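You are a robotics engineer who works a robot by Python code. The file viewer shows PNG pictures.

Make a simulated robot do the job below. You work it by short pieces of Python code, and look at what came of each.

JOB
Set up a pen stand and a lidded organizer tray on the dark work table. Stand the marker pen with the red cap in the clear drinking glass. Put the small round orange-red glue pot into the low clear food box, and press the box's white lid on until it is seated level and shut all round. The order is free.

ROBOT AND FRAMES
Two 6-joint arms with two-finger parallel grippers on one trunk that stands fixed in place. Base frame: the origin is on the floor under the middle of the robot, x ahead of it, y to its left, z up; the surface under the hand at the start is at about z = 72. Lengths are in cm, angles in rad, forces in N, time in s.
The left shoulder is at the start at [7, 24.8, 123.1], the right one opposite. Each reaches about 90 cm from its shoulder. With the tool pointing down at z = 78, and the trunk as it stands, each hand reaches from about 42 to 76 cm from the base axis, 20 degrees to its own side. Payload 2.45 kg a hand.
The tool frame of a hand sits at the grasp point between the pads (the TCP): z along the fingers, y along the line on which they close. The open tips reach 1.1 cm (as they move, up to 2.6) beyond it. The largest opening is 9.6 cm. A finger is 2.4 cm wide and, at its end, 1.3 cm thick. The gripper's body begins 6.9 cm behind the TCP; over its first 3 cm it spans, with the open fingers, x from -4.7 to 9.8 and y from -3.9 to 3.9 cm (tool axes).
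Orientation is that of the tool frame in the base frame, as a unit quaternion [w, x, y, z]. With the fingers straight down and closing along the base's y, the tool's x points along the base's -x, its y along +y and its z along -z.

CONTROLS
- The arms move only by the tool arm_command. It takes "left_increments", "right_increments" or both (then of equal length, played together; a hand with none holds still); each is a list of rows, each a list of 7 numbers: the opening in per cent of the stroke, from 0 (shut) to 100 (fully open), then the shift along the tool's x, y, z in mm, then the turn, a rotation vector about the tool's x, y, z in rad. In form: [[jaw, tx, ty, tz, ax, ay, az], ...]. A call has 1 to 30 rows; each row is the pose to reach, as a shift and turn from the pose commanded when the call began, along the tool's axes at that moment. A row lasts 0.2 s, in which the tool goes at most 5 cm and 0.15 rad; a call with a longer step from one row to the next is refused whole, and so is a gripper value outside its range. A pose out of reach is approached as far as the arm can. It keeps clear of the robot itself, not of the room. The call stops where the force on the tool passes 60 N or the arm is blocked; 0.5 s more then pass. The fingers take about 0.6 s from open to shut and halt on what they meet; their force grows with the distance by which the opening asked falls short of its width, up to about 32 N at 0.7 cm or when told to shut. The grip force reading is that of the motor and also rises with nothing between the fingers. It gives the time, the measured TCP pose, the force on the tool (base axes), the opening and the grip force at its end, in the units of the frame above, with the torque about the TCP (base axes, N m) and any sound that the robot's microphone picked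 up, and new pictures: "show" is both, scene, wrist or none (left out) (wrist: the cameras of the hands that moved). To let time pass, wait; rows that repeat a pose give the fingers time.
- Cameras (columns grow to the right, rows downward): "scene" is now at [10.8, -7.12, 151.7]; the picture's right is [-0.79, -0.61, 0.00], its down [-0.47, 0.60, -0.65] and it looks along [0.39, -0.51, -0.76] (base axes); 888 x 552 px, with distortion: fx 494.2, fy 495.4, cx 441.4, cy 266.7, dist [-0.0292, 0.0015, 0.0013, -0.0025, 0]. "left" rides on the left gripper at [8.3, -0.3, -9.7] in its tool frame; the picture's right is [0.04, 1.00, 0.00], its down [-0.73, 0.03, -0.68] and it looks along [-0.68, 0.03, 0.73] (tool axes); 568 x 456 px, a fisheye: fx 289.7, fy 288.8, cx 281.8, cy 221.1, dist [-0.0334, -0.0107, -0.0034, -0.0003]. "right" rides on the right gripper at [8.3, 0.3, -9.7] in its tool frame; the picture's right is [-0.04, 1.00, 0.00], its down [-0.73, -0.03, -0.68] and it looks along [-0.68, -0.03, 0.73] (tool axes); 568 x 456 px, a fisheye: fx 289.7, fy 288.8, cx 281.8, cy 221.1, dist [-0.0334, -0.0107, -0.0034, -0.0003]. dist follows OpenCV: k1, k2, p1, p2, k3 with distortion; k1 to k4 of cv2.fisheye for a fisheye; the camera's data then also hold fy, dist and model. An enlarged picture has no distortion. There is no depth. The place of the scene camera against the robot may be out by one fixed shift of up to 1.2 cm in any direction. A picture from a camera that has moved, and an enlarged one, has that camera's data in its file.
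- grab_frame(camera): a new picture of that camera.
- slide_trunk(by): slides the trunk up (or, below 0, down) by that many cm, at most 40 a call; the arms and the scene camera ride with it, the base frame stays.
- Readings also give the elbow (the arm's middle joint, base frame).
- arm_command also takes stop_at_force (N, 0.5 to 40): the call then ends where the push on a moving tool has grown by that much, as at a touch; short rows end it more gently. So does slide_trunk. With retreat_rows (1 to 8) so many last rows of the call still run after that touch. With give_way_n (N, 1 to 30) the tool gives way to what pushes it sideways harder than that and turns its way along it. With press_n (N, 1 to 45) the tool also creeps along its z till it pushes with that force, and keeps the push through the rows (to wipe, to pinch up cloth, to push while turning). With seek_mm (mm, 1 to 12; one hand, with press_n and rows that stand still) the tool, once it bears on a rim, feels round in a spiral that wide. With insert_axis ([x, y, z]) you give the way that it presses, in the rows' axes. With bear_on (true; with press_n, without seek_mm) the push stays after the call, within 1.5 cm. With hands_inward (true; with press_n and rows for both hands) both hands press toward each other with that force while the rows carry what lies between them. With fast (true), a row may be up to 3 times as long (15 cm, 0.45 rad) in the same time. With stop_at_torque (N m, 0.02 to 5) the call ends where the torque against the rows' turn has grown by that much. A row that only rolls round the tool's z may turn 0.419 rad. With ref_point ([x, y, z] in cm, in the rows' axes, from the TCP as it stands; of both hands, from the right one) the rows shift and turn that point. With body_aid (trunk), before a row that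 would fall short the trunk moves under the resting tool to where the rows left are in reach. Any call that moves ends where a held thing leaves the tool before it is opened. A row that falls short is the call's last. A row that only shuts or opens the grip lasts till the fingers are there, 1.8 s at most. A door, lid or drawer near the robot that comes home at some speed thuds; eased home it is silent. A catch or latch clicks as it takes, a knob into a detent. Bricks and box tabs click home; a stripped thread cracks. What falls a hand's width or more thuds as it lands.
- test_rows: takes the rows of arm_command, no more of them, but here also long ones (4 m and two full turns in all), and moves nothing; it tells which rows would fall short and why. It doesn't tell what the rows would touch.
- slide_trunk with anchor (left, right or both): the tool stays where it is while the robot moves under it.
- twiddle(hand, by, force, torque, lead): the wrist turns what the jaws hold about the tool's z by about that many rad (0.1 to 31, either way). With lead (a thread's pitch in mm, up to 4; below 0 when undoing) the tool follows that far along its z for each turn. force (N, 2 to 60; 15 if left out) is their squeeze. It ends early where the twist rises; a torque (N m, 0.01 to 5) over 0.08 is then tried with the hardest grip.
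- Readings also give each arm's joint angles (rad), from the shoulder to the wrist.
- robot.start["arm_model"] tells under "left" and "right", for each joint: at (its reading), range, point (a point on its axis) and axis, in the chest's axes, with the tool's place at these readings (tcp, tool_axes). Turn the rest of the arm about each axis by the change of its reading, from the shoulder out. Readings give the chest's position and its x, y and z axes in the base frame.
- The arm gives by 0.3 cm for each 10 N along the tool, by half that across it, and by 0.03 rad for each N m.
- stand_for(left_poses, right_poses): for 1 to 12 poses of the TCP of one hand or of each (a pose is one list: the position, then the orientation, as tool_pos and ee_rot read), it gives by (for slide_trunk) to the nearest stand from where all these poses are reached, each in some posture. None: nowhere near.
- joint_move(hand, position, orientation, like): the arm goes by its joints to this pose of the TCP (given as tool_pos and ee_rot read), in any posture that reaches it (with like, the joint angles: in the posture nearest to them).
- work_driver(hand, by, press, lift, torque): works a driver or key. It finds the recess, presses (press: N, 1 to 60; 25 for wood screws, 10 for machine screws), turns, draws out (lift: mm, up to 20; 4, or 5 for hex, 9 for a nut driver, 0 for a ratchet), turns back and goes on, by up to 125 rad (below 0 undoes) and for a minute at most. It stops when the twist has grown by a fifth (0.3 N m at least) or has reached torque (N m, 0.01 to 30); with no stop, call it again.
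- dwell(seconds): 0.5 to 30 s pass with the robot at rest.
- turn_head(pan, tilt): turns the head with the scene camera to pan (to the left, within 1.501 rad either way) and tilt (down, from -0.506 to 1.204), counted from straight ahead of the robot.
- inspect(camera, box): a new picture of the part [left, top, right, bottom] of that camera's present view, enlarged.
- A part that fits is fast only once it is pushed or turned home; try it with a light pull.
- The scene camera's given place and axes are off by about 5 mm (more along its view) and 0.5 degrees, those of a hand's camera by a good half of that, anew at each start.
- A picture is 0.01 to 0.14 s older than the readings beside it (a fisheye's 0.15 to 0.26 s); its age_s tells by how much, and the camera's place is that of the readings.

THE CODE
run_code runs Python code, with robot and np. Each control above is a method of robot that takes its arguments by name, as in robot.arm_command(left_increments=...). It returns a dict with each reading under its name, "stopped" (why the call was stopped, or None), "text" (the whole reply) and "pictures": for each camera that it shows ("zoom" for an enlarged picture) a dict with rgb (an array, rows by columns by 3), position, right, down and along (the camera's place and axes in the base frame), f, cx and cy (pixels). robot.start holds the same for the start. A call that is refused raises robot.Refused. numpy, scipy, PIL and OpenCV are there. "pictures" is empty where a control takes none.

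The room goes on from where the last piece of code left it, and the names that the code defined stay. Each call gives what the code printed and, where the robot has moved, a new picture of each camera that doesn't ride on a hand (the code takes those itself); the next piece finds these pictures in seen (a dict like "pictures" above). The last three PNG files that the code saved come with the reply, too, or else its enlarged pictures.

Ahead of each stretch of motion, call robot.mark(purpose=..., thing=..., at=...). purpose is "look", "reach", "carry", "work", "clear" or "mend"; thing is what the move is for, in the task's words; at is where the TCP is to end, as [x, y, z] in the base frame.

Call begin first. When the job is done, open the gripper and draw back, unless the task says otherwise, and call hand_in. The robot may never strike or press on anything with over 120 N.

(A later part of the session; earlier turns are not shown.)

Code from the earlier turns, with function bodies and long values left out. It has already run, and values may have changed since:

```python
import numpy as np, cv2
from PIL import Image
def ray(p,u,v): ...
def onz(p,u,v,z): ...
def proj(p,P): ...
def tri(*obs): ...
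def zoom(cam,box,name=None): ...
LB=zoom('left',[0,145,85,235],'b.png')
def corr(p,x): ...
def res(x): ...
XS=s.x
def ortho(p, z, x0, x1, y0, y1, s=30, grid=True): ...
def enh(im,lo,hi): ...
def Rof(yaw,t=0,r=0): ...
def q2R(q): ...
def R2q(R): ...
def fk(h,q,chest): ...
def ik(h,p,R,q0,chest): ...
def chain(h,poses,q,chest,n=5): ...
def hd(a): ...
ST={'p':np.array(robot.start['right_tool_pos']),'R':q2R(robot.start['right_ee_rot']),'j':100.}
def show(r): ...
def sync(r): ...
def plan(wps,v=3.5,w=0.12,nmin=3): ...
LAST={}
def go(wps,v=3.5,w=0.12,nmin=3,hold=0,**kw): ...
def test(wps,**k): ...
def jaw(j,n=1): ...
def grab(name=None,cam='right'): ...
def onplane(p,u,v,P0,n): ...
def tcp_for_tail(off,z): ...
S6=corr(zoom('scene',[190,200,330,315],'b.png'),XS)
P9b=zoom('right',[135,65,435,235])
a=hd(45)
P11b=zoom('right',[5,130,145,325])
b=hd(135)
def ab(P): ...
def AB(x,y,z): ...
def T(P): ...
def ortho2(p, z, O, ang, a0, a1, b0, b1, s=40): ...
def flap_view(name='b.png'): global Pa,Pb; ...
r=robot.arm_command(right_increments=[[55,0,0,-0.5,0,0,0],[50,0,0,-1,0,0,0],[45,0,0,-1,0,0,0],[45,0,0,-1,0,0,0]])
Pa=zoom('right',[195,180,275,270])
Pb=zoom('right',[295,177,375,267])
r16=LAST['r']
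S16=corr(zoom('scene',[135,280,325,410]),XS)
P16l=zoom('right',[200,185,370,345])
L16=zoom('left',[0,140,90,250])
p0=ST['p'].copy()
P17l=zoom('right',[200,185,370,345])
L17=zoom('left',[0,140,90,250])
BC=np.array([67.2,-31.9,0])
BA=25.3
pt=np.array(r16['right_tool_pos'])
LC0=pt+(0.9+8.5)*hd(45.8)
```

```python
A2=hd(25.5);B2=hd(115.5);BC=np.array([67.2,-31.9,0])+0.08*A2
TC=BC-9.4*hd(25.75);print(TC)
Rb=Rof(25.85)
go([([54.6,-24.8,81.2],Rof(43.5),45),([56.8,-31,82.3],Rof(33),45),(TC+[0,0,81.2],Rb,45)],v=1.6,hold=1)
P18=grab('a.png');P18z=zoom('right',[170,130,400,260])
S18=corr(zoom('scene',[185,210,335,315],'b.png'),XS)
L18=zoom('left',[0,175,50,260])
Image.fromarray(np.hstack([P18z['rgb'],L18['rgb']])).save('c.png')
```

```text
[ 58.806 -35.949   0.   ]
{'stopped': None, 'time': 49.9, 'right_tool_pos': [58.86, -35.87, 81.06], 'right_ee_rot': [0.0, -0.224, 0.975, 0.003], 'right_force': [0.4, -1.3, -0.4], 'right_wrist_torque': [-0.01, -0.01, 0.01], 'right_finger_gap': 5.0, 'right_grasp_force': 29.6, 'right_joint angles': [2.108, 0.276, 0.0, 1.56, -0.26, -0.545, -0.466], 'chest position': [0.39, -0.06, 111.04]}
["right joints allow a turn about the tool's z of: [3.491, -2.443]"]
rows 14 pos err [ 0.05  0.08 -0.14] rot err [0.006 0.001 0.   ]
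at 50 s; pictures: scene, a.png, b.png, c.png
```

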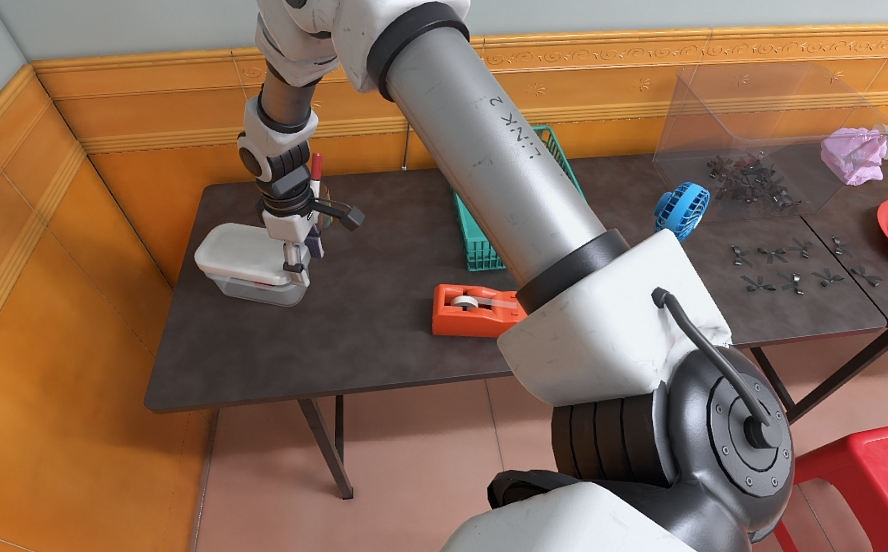

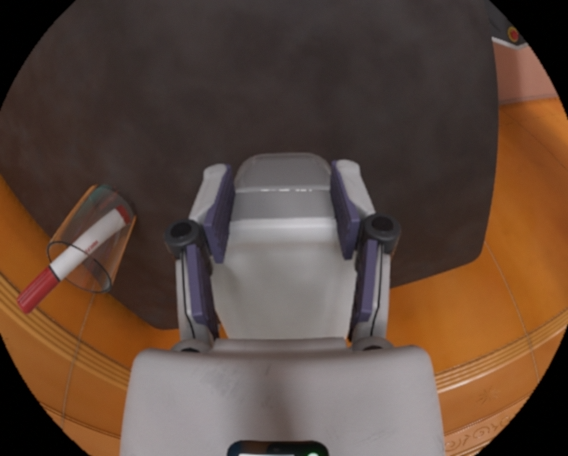

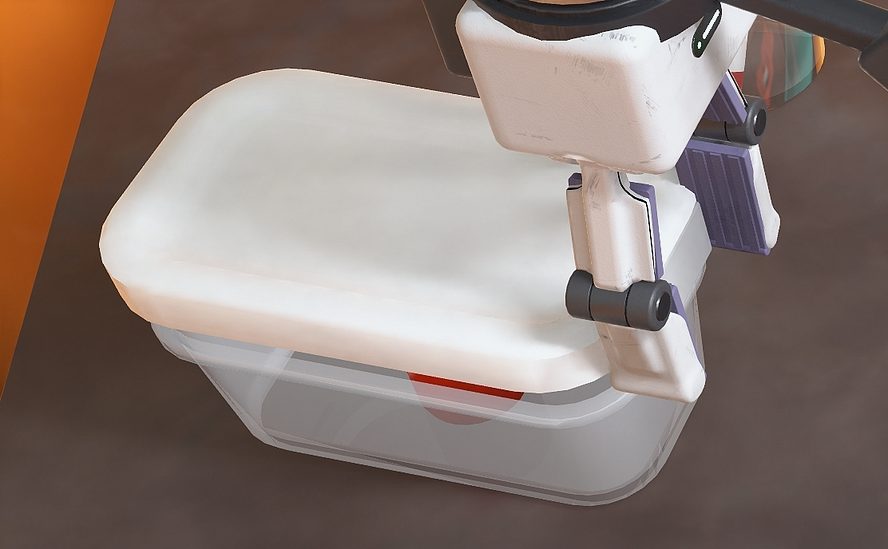

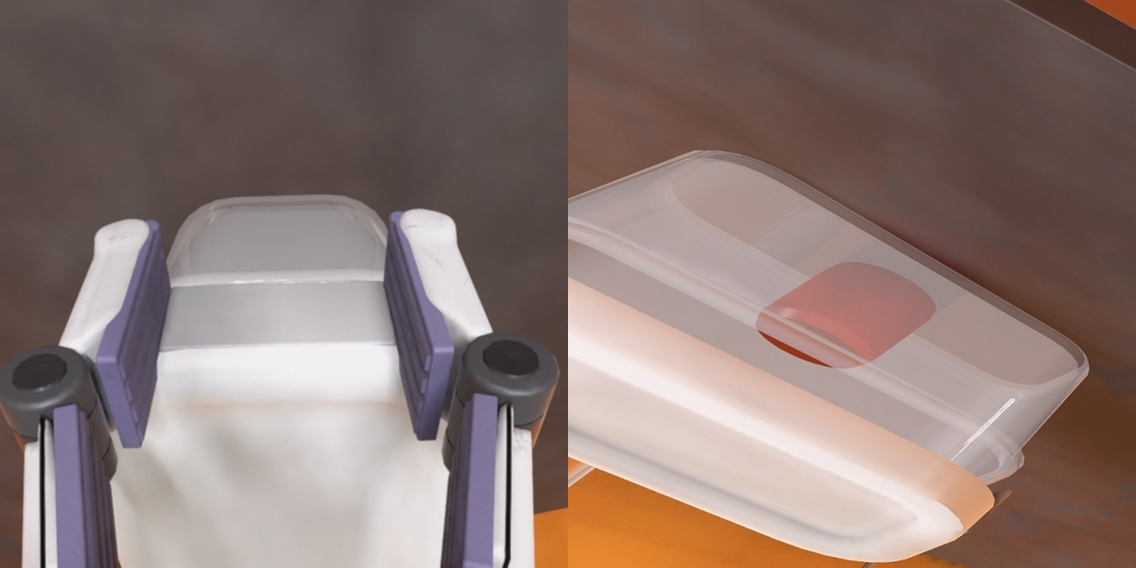

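```python
dz=81.06-74.51
L18w=zoom('left',[0,165,75,275])
Image.fromarray(np.vstack([np.hstack([ortho2(p,z,BC,25.5,-10,10,-6,6) for p,z in ps]) for ps in(((S18,74.42+dz),(S18,73.0+dz)),((S6,77.6),(S18,77.35)))])).save('a.png')
Image.fromarray(np.vstack([np.hstack([ortho2(p,z,BC,25.5,-10,10,-6,6) for p,z in ps]) for ps in(((L18,72.0+dz),(P18,74.42+dz)),((L18,77.5),(P18z,72.2)))])).save('b.png')
Lf=zoom('left',[20,222,48,252],'c.png')
```

```text
at 50 s; pictures: a.png, b.png, c.png
```

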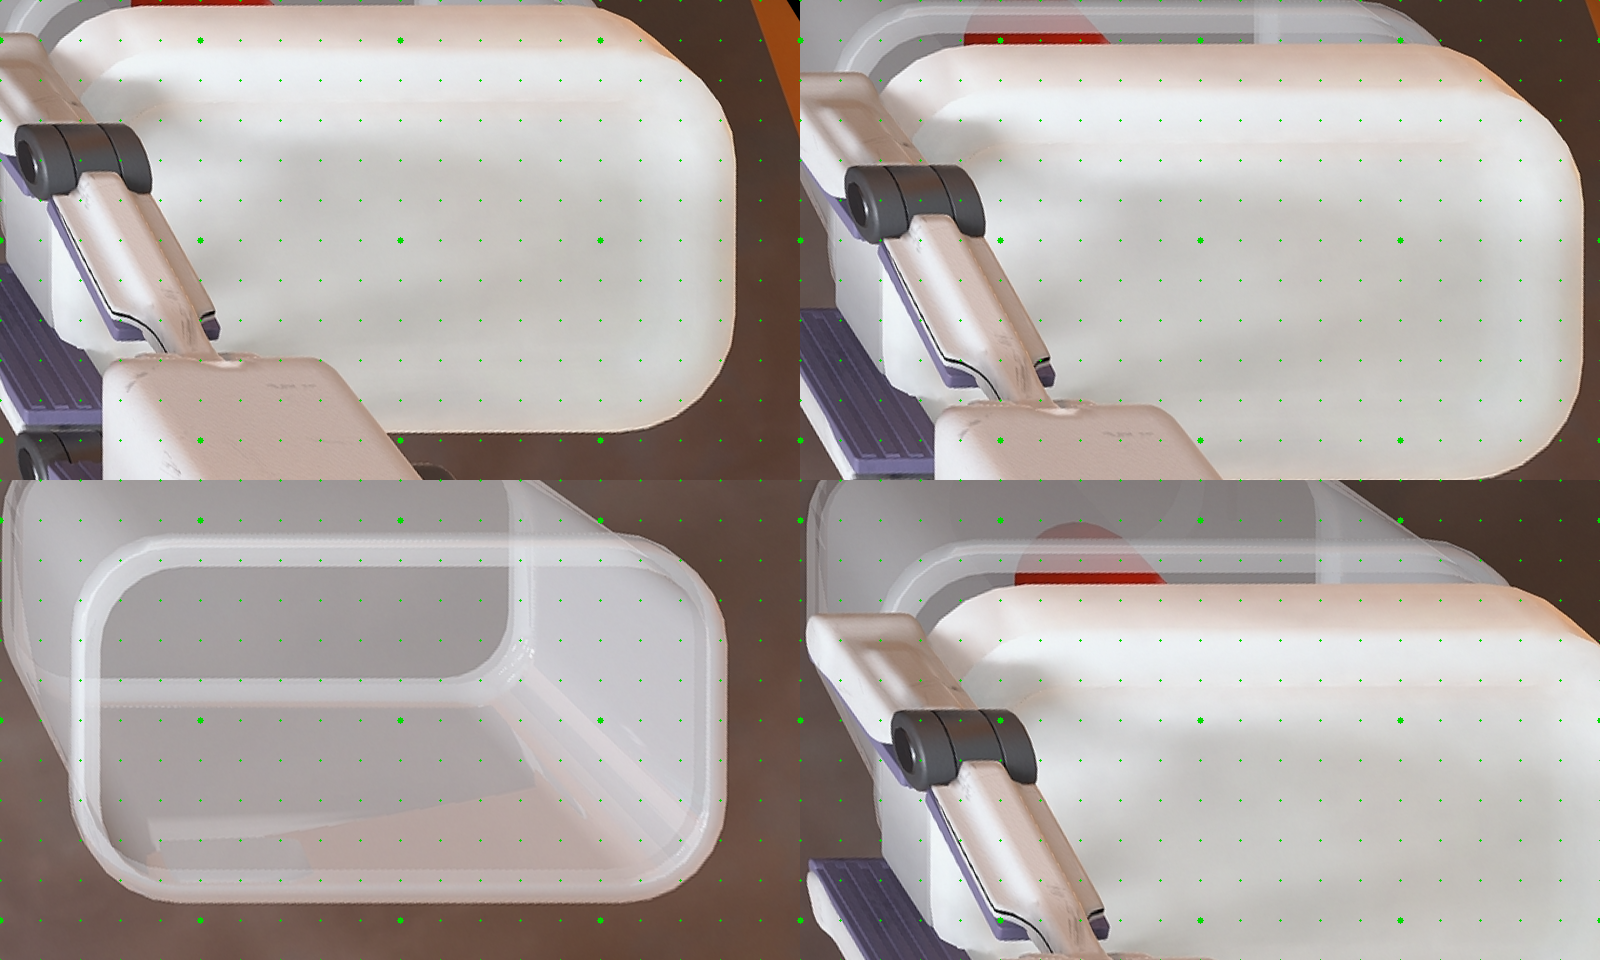

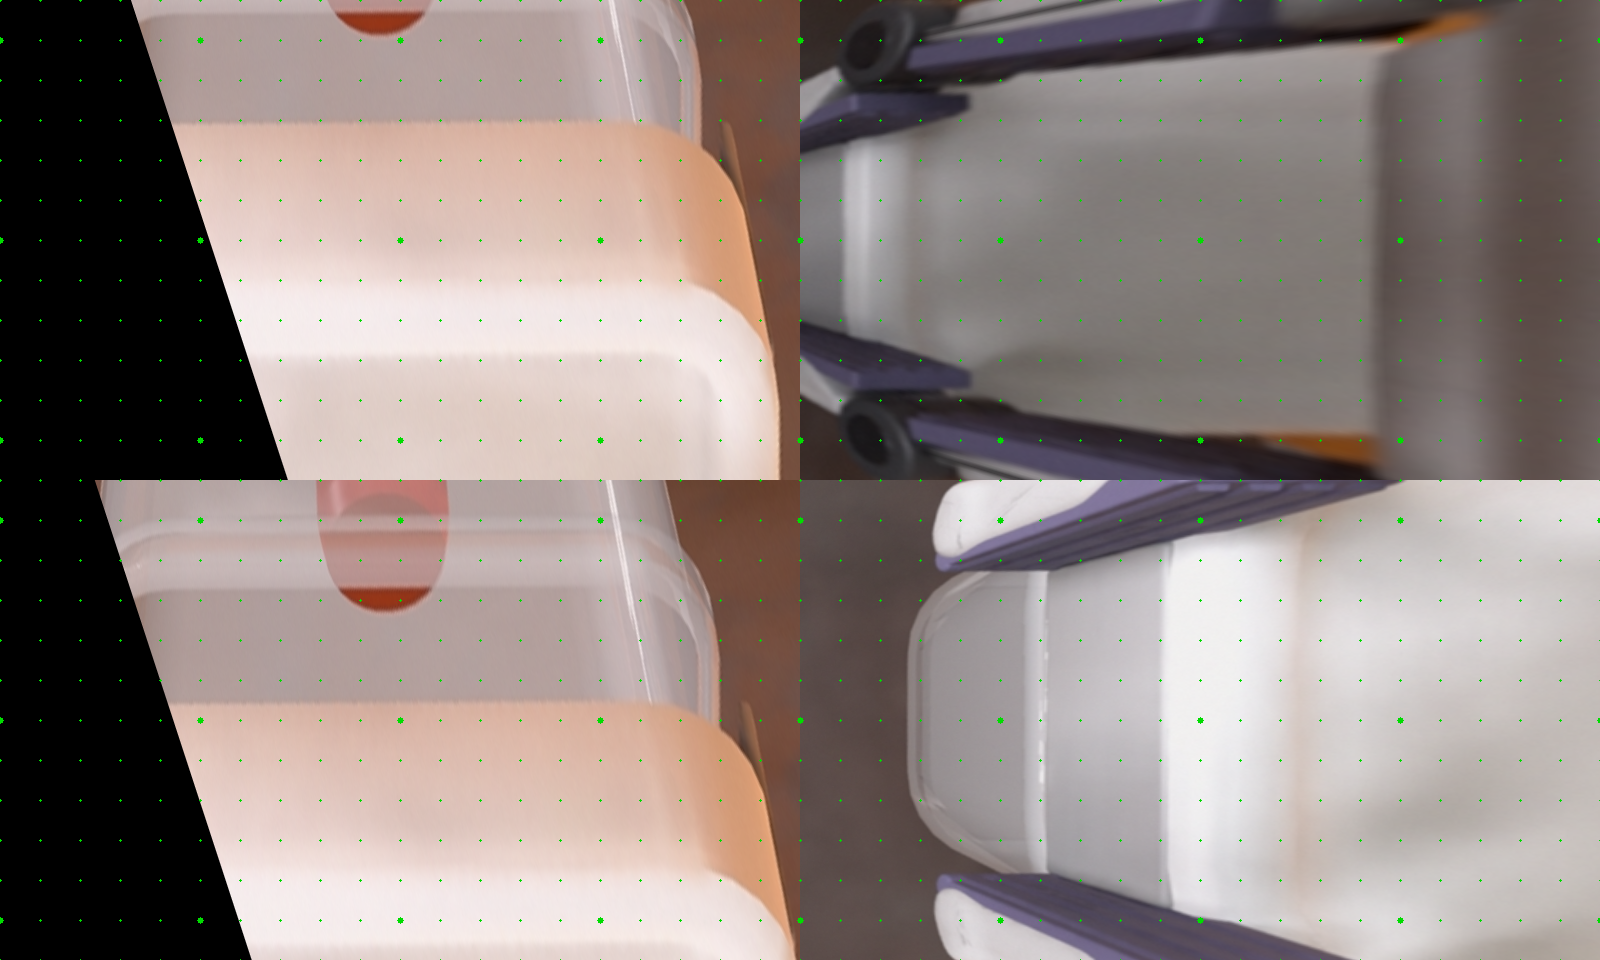

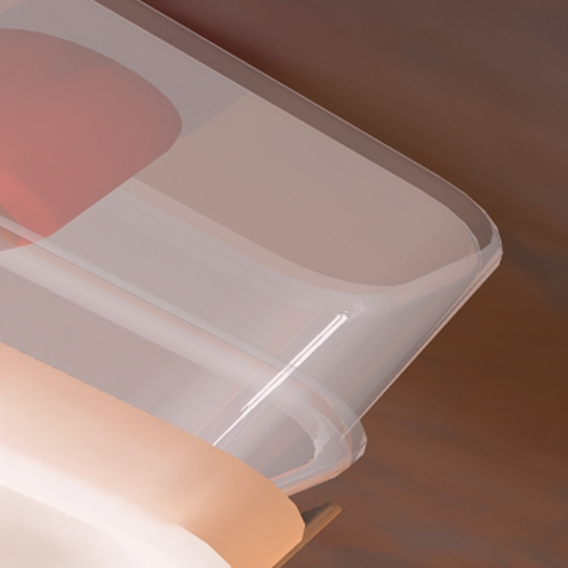

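```python
TC2=TC+0.1*A2+0.07*B2
r=go([(TC2+[0,0,80.5],Rb,45),(TC2+[0,0,79.55],Rb,45)],v=0.35,stop_at_force=2.0)
def ab2(P): P=np.array(P)-BC; return np.array([P@A2,P@B2,P[2]]).round(2)
print(ab2(r['right_tool_pos']),'was',ab2([58.86,-35.87,81.06]))
def look3():
    global Pw,Pz,Sz,Lz
    Pw=grab();Pz=zoom('right',[200,140,370,345])
    Sz=corr(zoom('scene',[185,210,335,315],'b.png'),XS)
    Lz=zoom('left',[0,175,50,260])
    Image.fromarray(np.hstack([Pz['rgb'],Lz['rgb']])).save('c.png')
look3()
dz=r['right_tool_pos'][2]-74.51
Image.fromarray(np.vstack([np.hstack([ortho2(p,z,BC,25.5,-10,10,-6,6) for p,z in ps]) for ps in(((Sz,74.42+dz),(Sz,73.0+dz)),((Pz,74.42+dz),(Pz,72.2)))])).save('a.png')
```

```text
{'stopped': "stopped in row 5 (right hand): the force on the tool changed by as much as was asked; the commanded pose now lies on the row's line, as far along as the tool got", 'time': 51.4, 'right_tool_pos': [58.86, -35.83, 80.57], 'right_ee_rot': [0.001, -0.225, 0.974, 0.002], 'right_force': [-0.3, 0.3, -0.3], 'right_wrist_torque': [-0.05, -0.01, 0.03], 'right_finger_gap': 5.0, 'right_grasp_force': 29.0, 'right_joint angles': [2.096, 0.272, 0.0, 1.553, -0.255, -0.538, -0.469], 'chest position': [0.37, -0.05, 111.04]}
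["right joints allow a turn about the tool's z of: [3.491, -2.443]", "stopped in row 5 (right hand): the force on the tool changed by as much as was asked; the commanded pose now lies on the row's line, as far along as the tool got"]
[-9.3   0.04 80.57] was [-9.32  0.01 81.06]
at 51 s; pictures: scene, b.png, c.png, a.png
```

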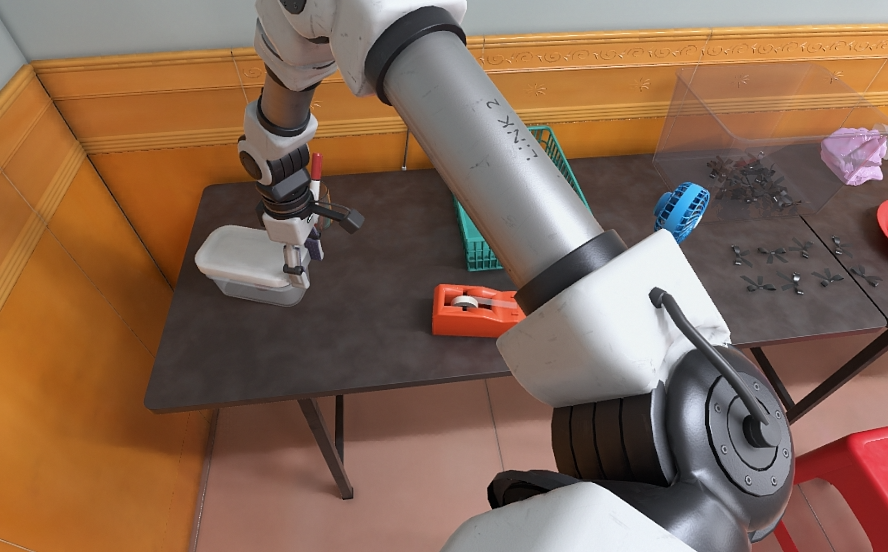

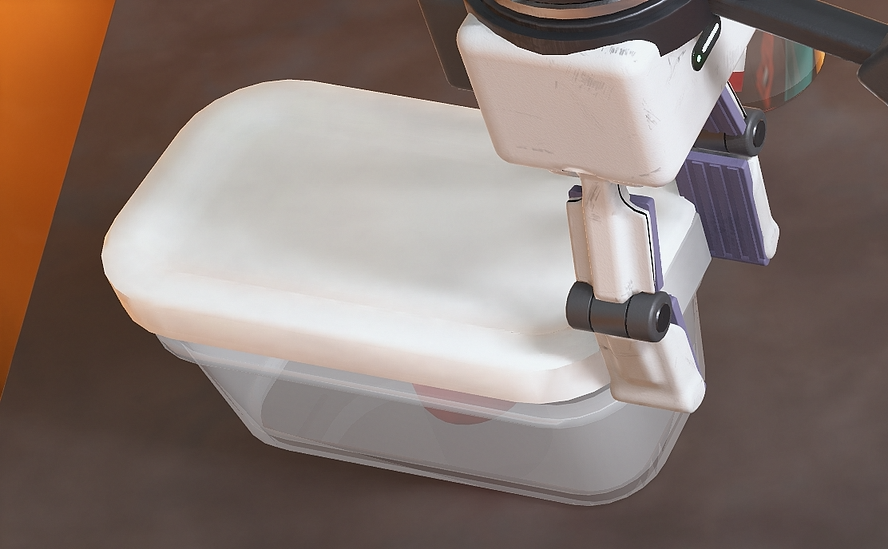

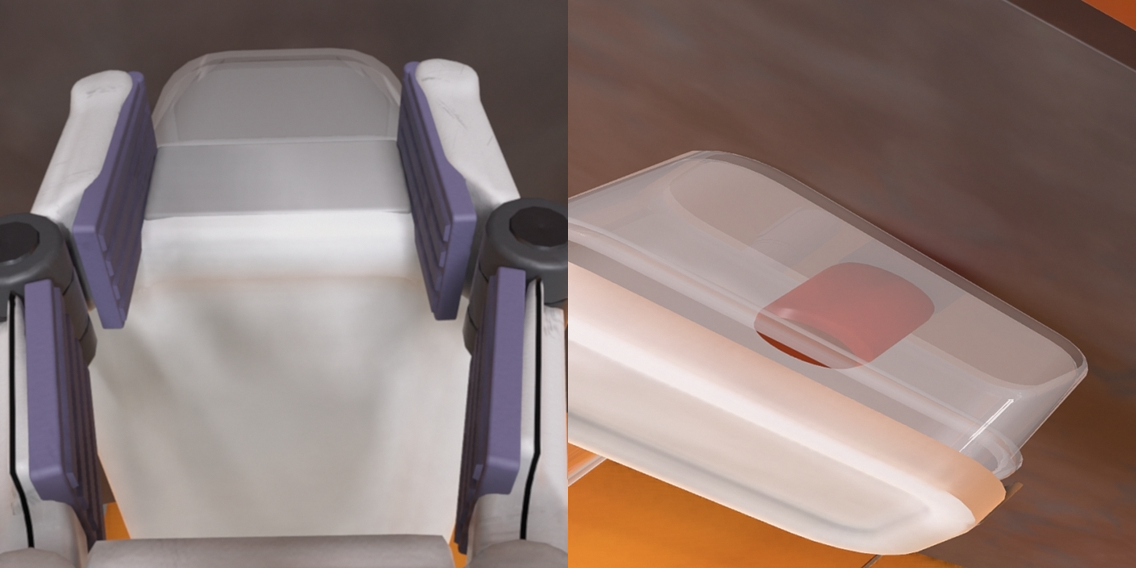

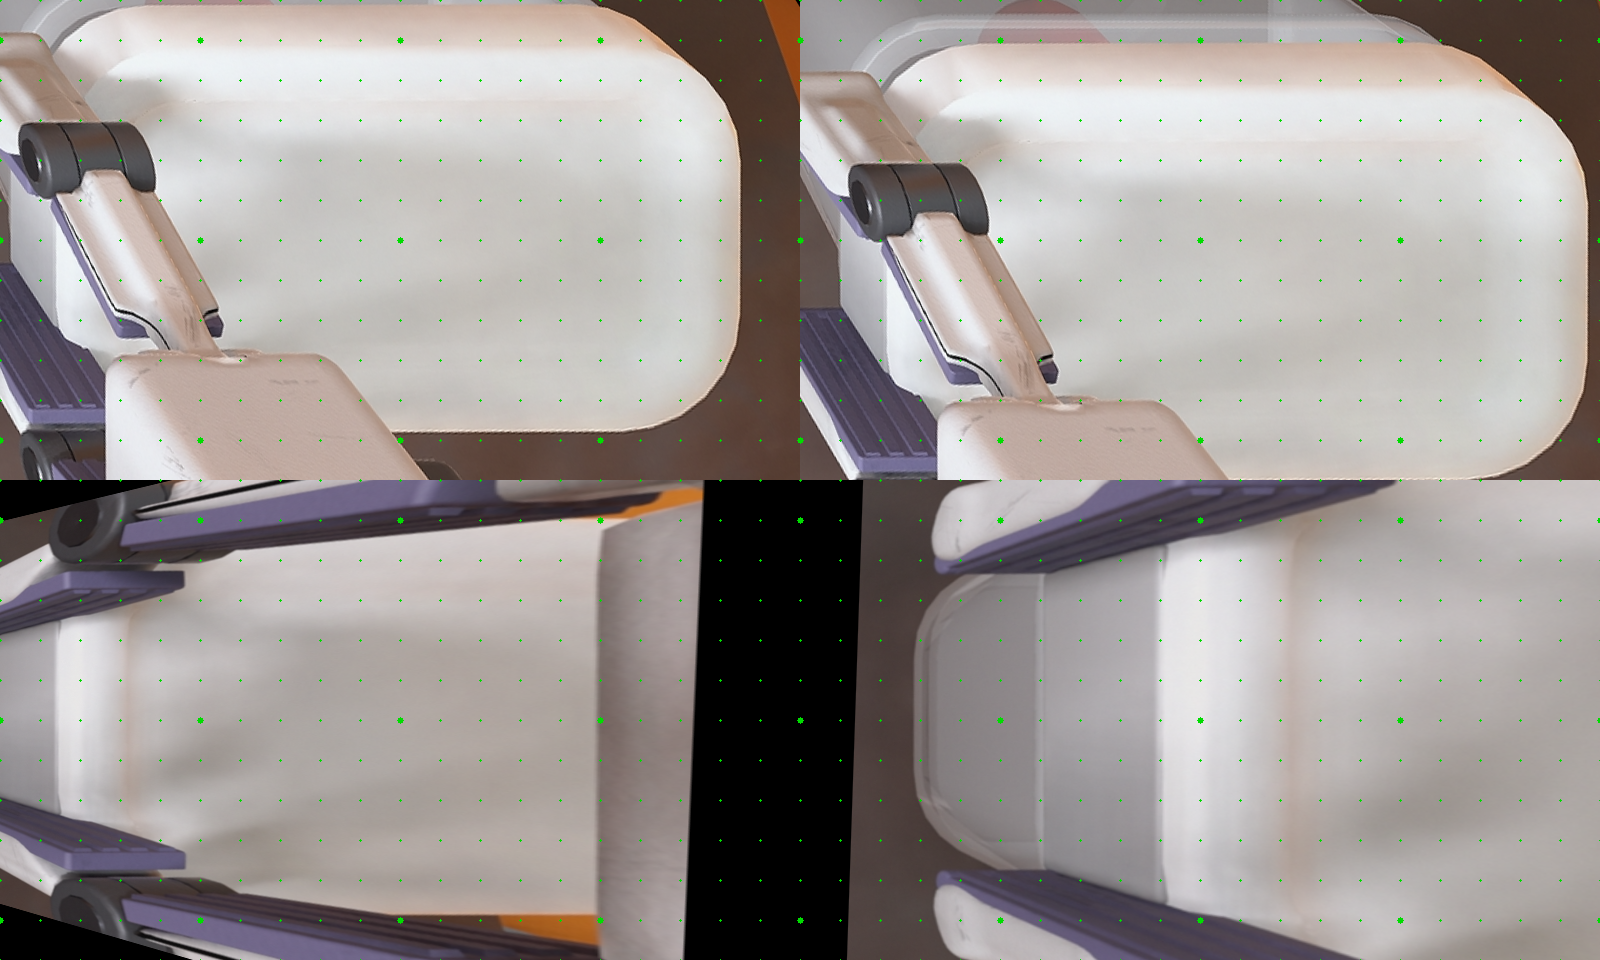

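```python
r=go([(ST['p']+[0,0,-1.05],ST['R'],45)],v=0.35,stop_at_force=3.5)
print(ab2(r['right_tool_pos']))
look3()
dz=r['right_tool_pos'][2]-74.51
Image.fromarray(np.vstack([np.hstack([ortho2(p,z,BC,25.5,-10,10,-6,6) for p,z in ps]) for ps in(((Sz,74.42+dz),(Sz,73.0+dz)),((Pz,74.42+dz),(Pz,72.2)))])).save('a.png')
```

```text
{'stopped': "stopped in row 3 (right hand): the force on the tool changed by as much as was asked; the commanded pose now lies on the row's line, as far along as the tool got", 'time': 52.5, 'right_tool_pos': [58.81, -35.86, 80.52], 'right_ee_rot': [0.0, -0.225, 0.974, 0.003], 'right_force': [-0.3, 0.5, -0.8], 'right_wrist_torque': [-0.03, 0.04, -0.02], 'right_finger_gap': 5.0, 'right_grasp_force': 29.2, 'right_joint angles': [2.096, 0.272, 0.0, 1.553, -0.255, -0.538, -0.471], 'chest position': [0.39, -0.07, 111.04]}
["right joints allow a turn about the tool's z of: [3.491, -2.443]", "stopped in row 3 (right hand): the force on the tool changed by as much as was asked; the commanded pose now lies on the row's line, as far along as the tool got"]
[-9.36  0.04 80.52]
at 52 s; pictures: scene, b.png, c.png, a.png
```

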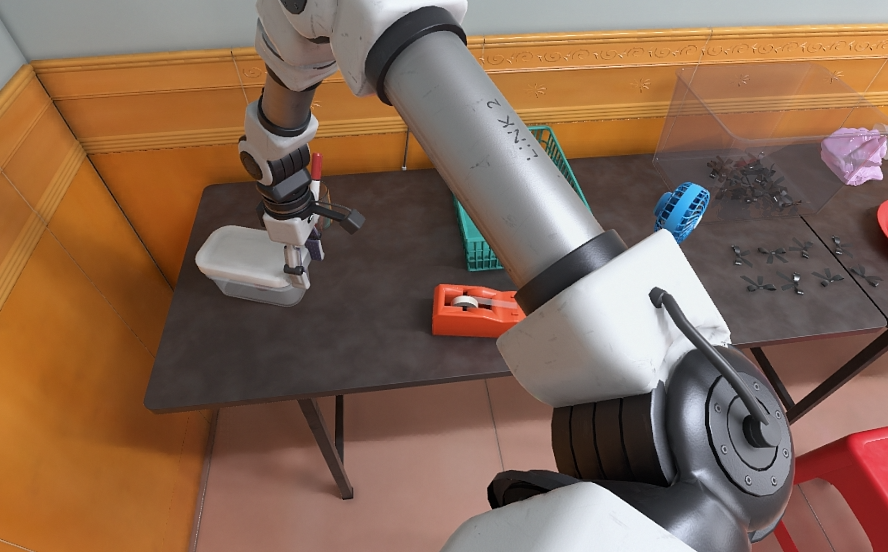

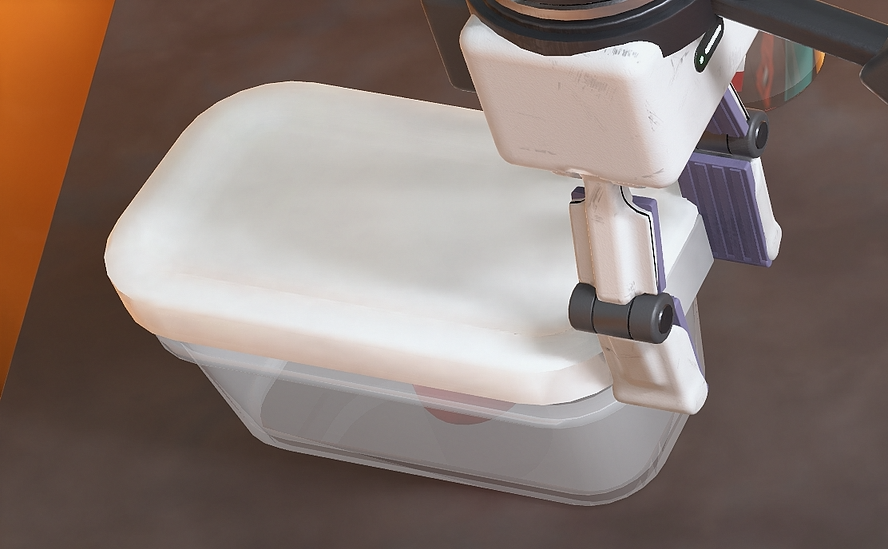

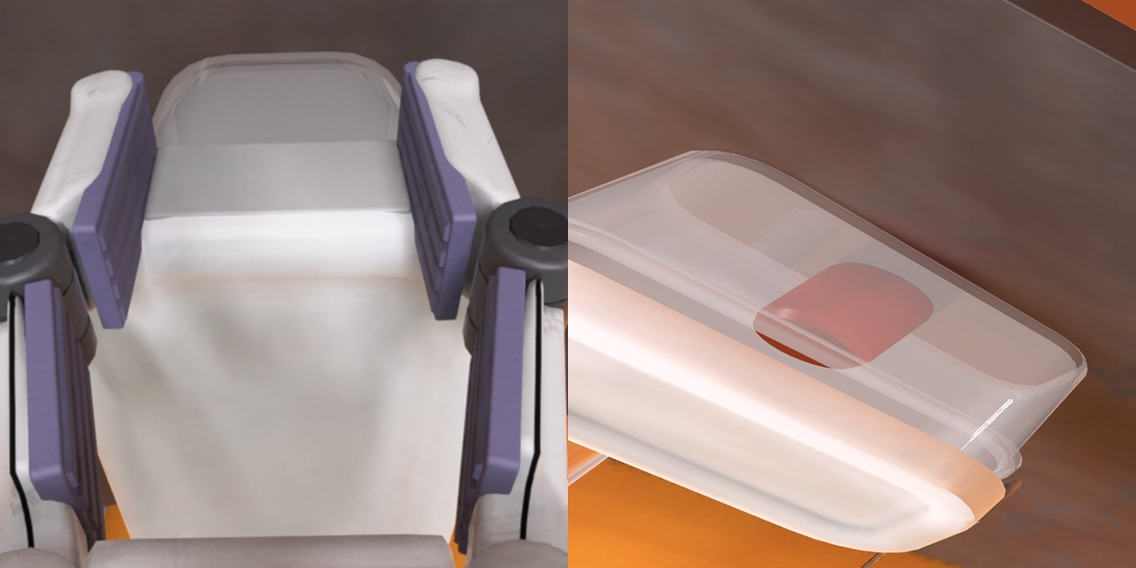

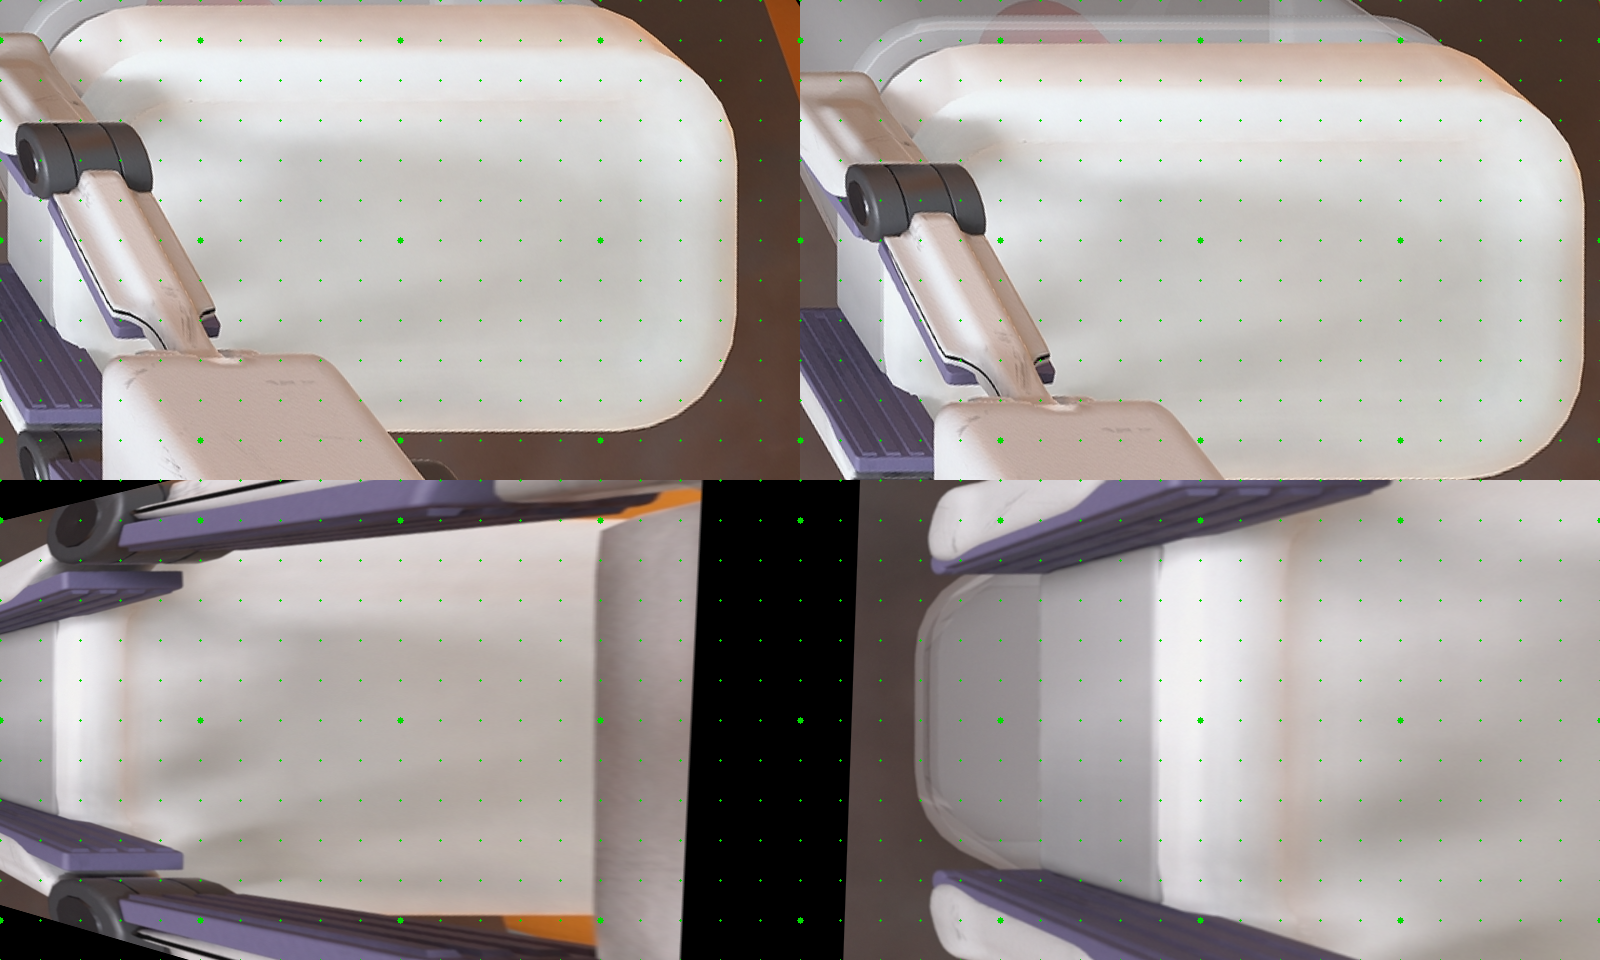

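```python
Lf2=zoom('left',[26,234,42,250])
Image.fromarray(np.hstack([enh(Lf2['rgb'],30,200),enh(cv2.resize(Lf['rgb'][420:568,250:398],(568,568),interpolation=cv2.INTER_CUBIC),30,200)])).save('a.png')
Sn=corr(zoom('scene',[280,250,325,300],'b.png'),XS)
Pn=zoom('right',[225,145,340,235],'c.png')
print({k:v for k,v in Lf2.items() if k!='rgb'},ab2(Lf2['position']))
```

```text
{'position': array([ 36.44,  24.29, 104.24]), 'right': array([-0.041,  0.999,  0.003]), 'down': array([0.735, 0.028, 0.677]), 'along': array([ 0.677,  0.03 , -0.736]), 'f': 2118.9, 'cx': 2898.6, 'cy': 59.6, 'age_s': 0.209} [ -3.65  63.96 104.24]
at 52 s; pictures: a.png, b.png, c.png
```

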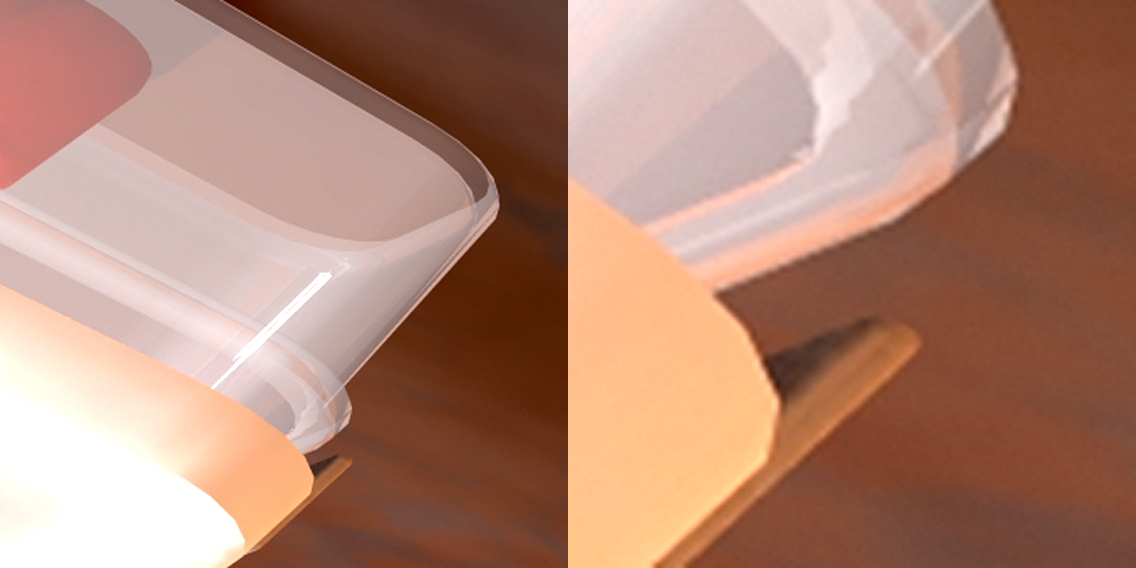

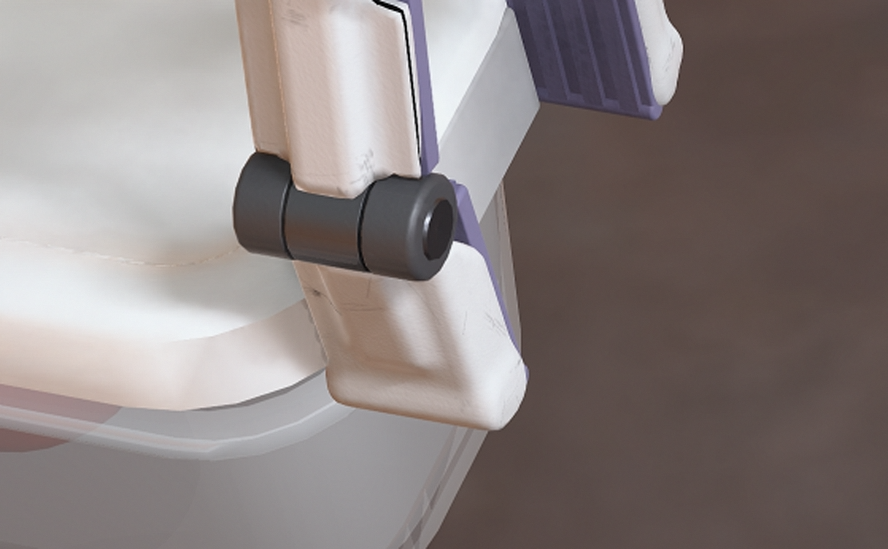

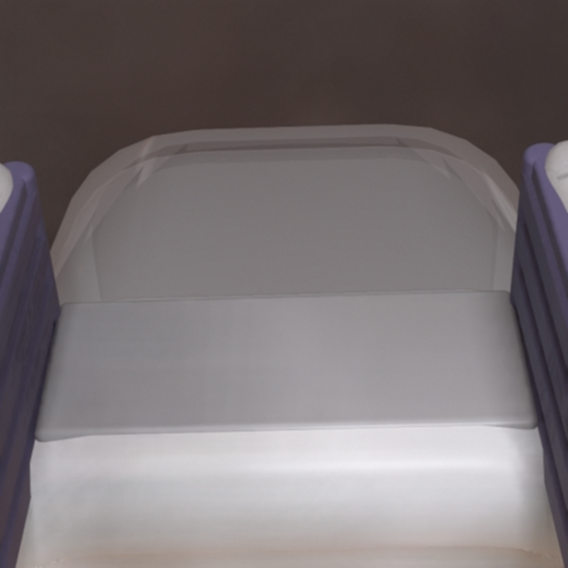

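```python
p0=ST['p'].copy();d=-0.15*A2+0.09*B2
r=go([(p0+d+[0,0,0.05],ST['R'],45),(p0+d+[0,0,-0.75],ST['R'],45)],v=0.2,stop_at_force=3.0)
print(ab2(r['right_tool_pos']))
look3()
Lf3=zoom('left',[26,234,42,250]);Pn=zoom('right',[225,145,340,235])
Image.fromarray(np.hstack([enh(Lf3['rgb'],30,230),Pn['rgb']])).save('a.png')
```

```text
{'stopped': None, 'time': 54.5, 'right_tool_pos': [58.74, -35.73, 79.7], 'right_ee_rot': [0.0, -0.225, 0.974, 0.003], 'right_force': [0.7, 0.3, 0.5], 'right_wrist_torque': [-0.04, 0.01, 0.0], 'right_finger_gap': 5.0, 'right_grasp_force': 29.7, 'right_joint angles': [2.079, 0.271, 0.0, 1.552, -0.251, -0.522, -0.473], 'chest position': [0.39, -0.07, 111.04]}
["right joints allow a turn about the tool's z of: [3.491, -2.443]"]
rows 7 pos err [ 0.1   0.11 -0.07] rot err [0. 0. 0.]
[-9.36  0.19 79.7 ]
at 54 s; pictures: scene, b.png, c.png, a.png
```

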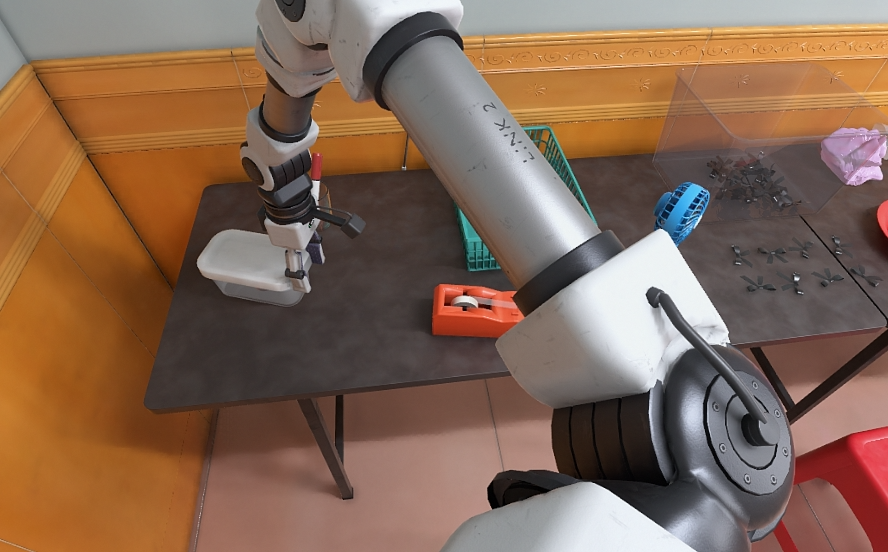

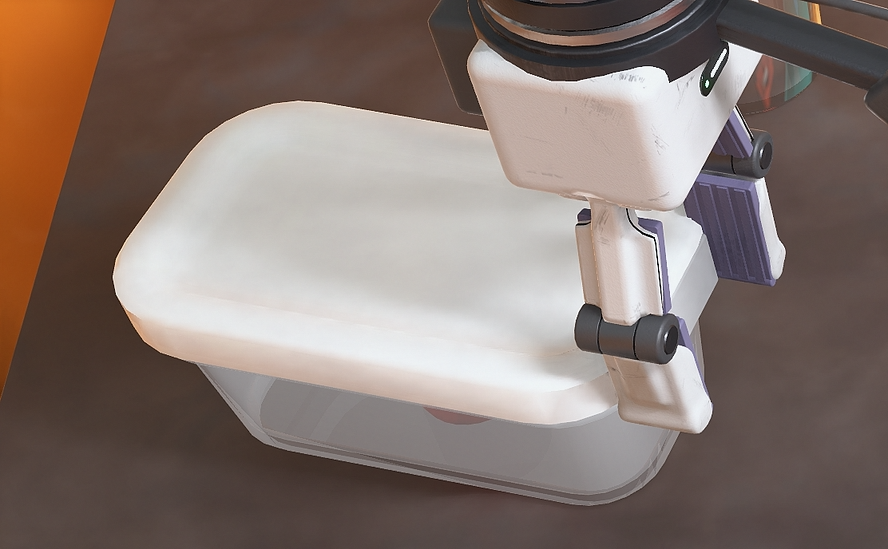

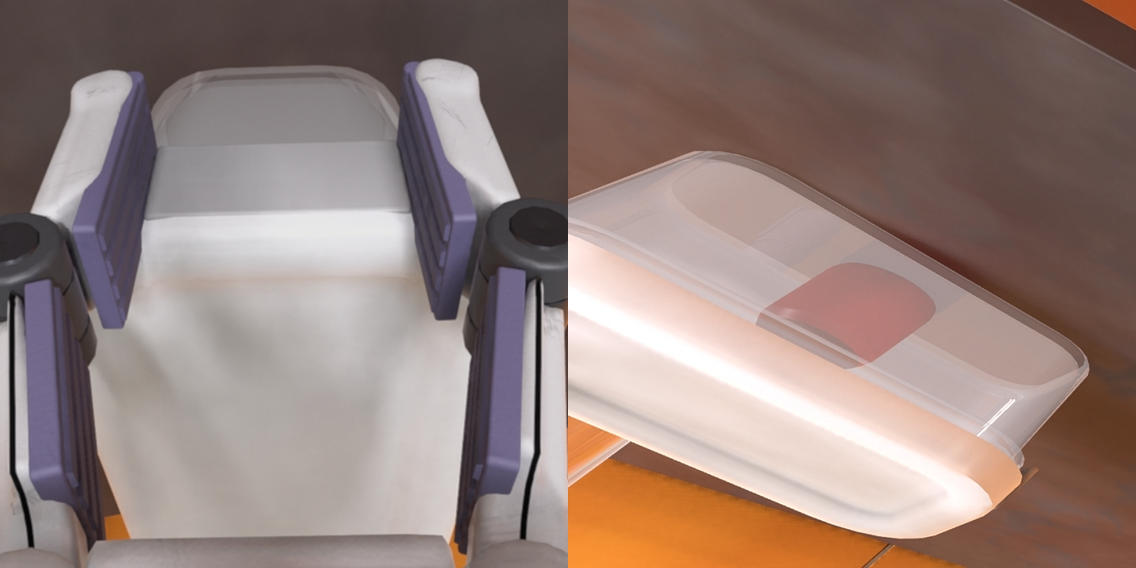

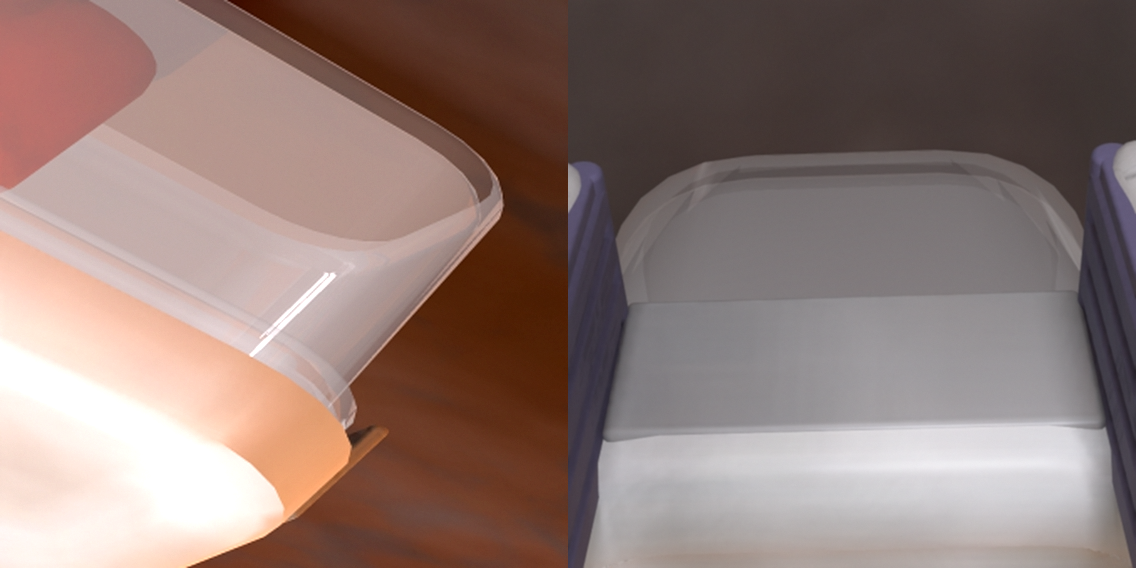

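```python
r=go([(ST['p']+[0,0,-1.4],ST['R'],45)],v=0.25,stop_at_force=4.0)
print(ab2(r['right_tool_pos']))
look3()
Lf3=zoom('left',[26,234,42,250]);Pn=zoom('right',[225,145,340,235])
Image.fromarray(np.hstack([enh(Lf3['rgb'],30,230),Pn['rgb']])).save('a.png')
```

```text
{'stopped': "stopped in row 4 (right hand): the force on the tool changed by as much as was asked; the commanded pose now lies on the row's line, as far along as the tool got", 'time': 55.8, 'right_tool_pos': [58.62, -35.84, 79.41], 'right_ee_rot': [0.0, -0.225, 0.974, 0.003], 'right_force': [1.0, 0.5, -0.8], 'right_wrist_torque': [-0.01, -0.01, 0.0], 'right_finger_gap': 5.0, 'right_grasp_force': 29.1, 'right_joint angles': [2.077, 0.271, 0.0, 1.555, -0.253, -0.515, -0.471], 'chest position': [0.4, -0.07, 111.04]}
["right joints allow a turn about the tool's z of: [3.491, -2.443]", "stopped in row 4 (right hand): the force on the tool changed by as much as was asked; the commanded pose now lies on the row's line, as far along as the tool got"]
[-9.52  0.14 79.41]
at 56 s; pictures: scene, b.png, c.png, a.png
```

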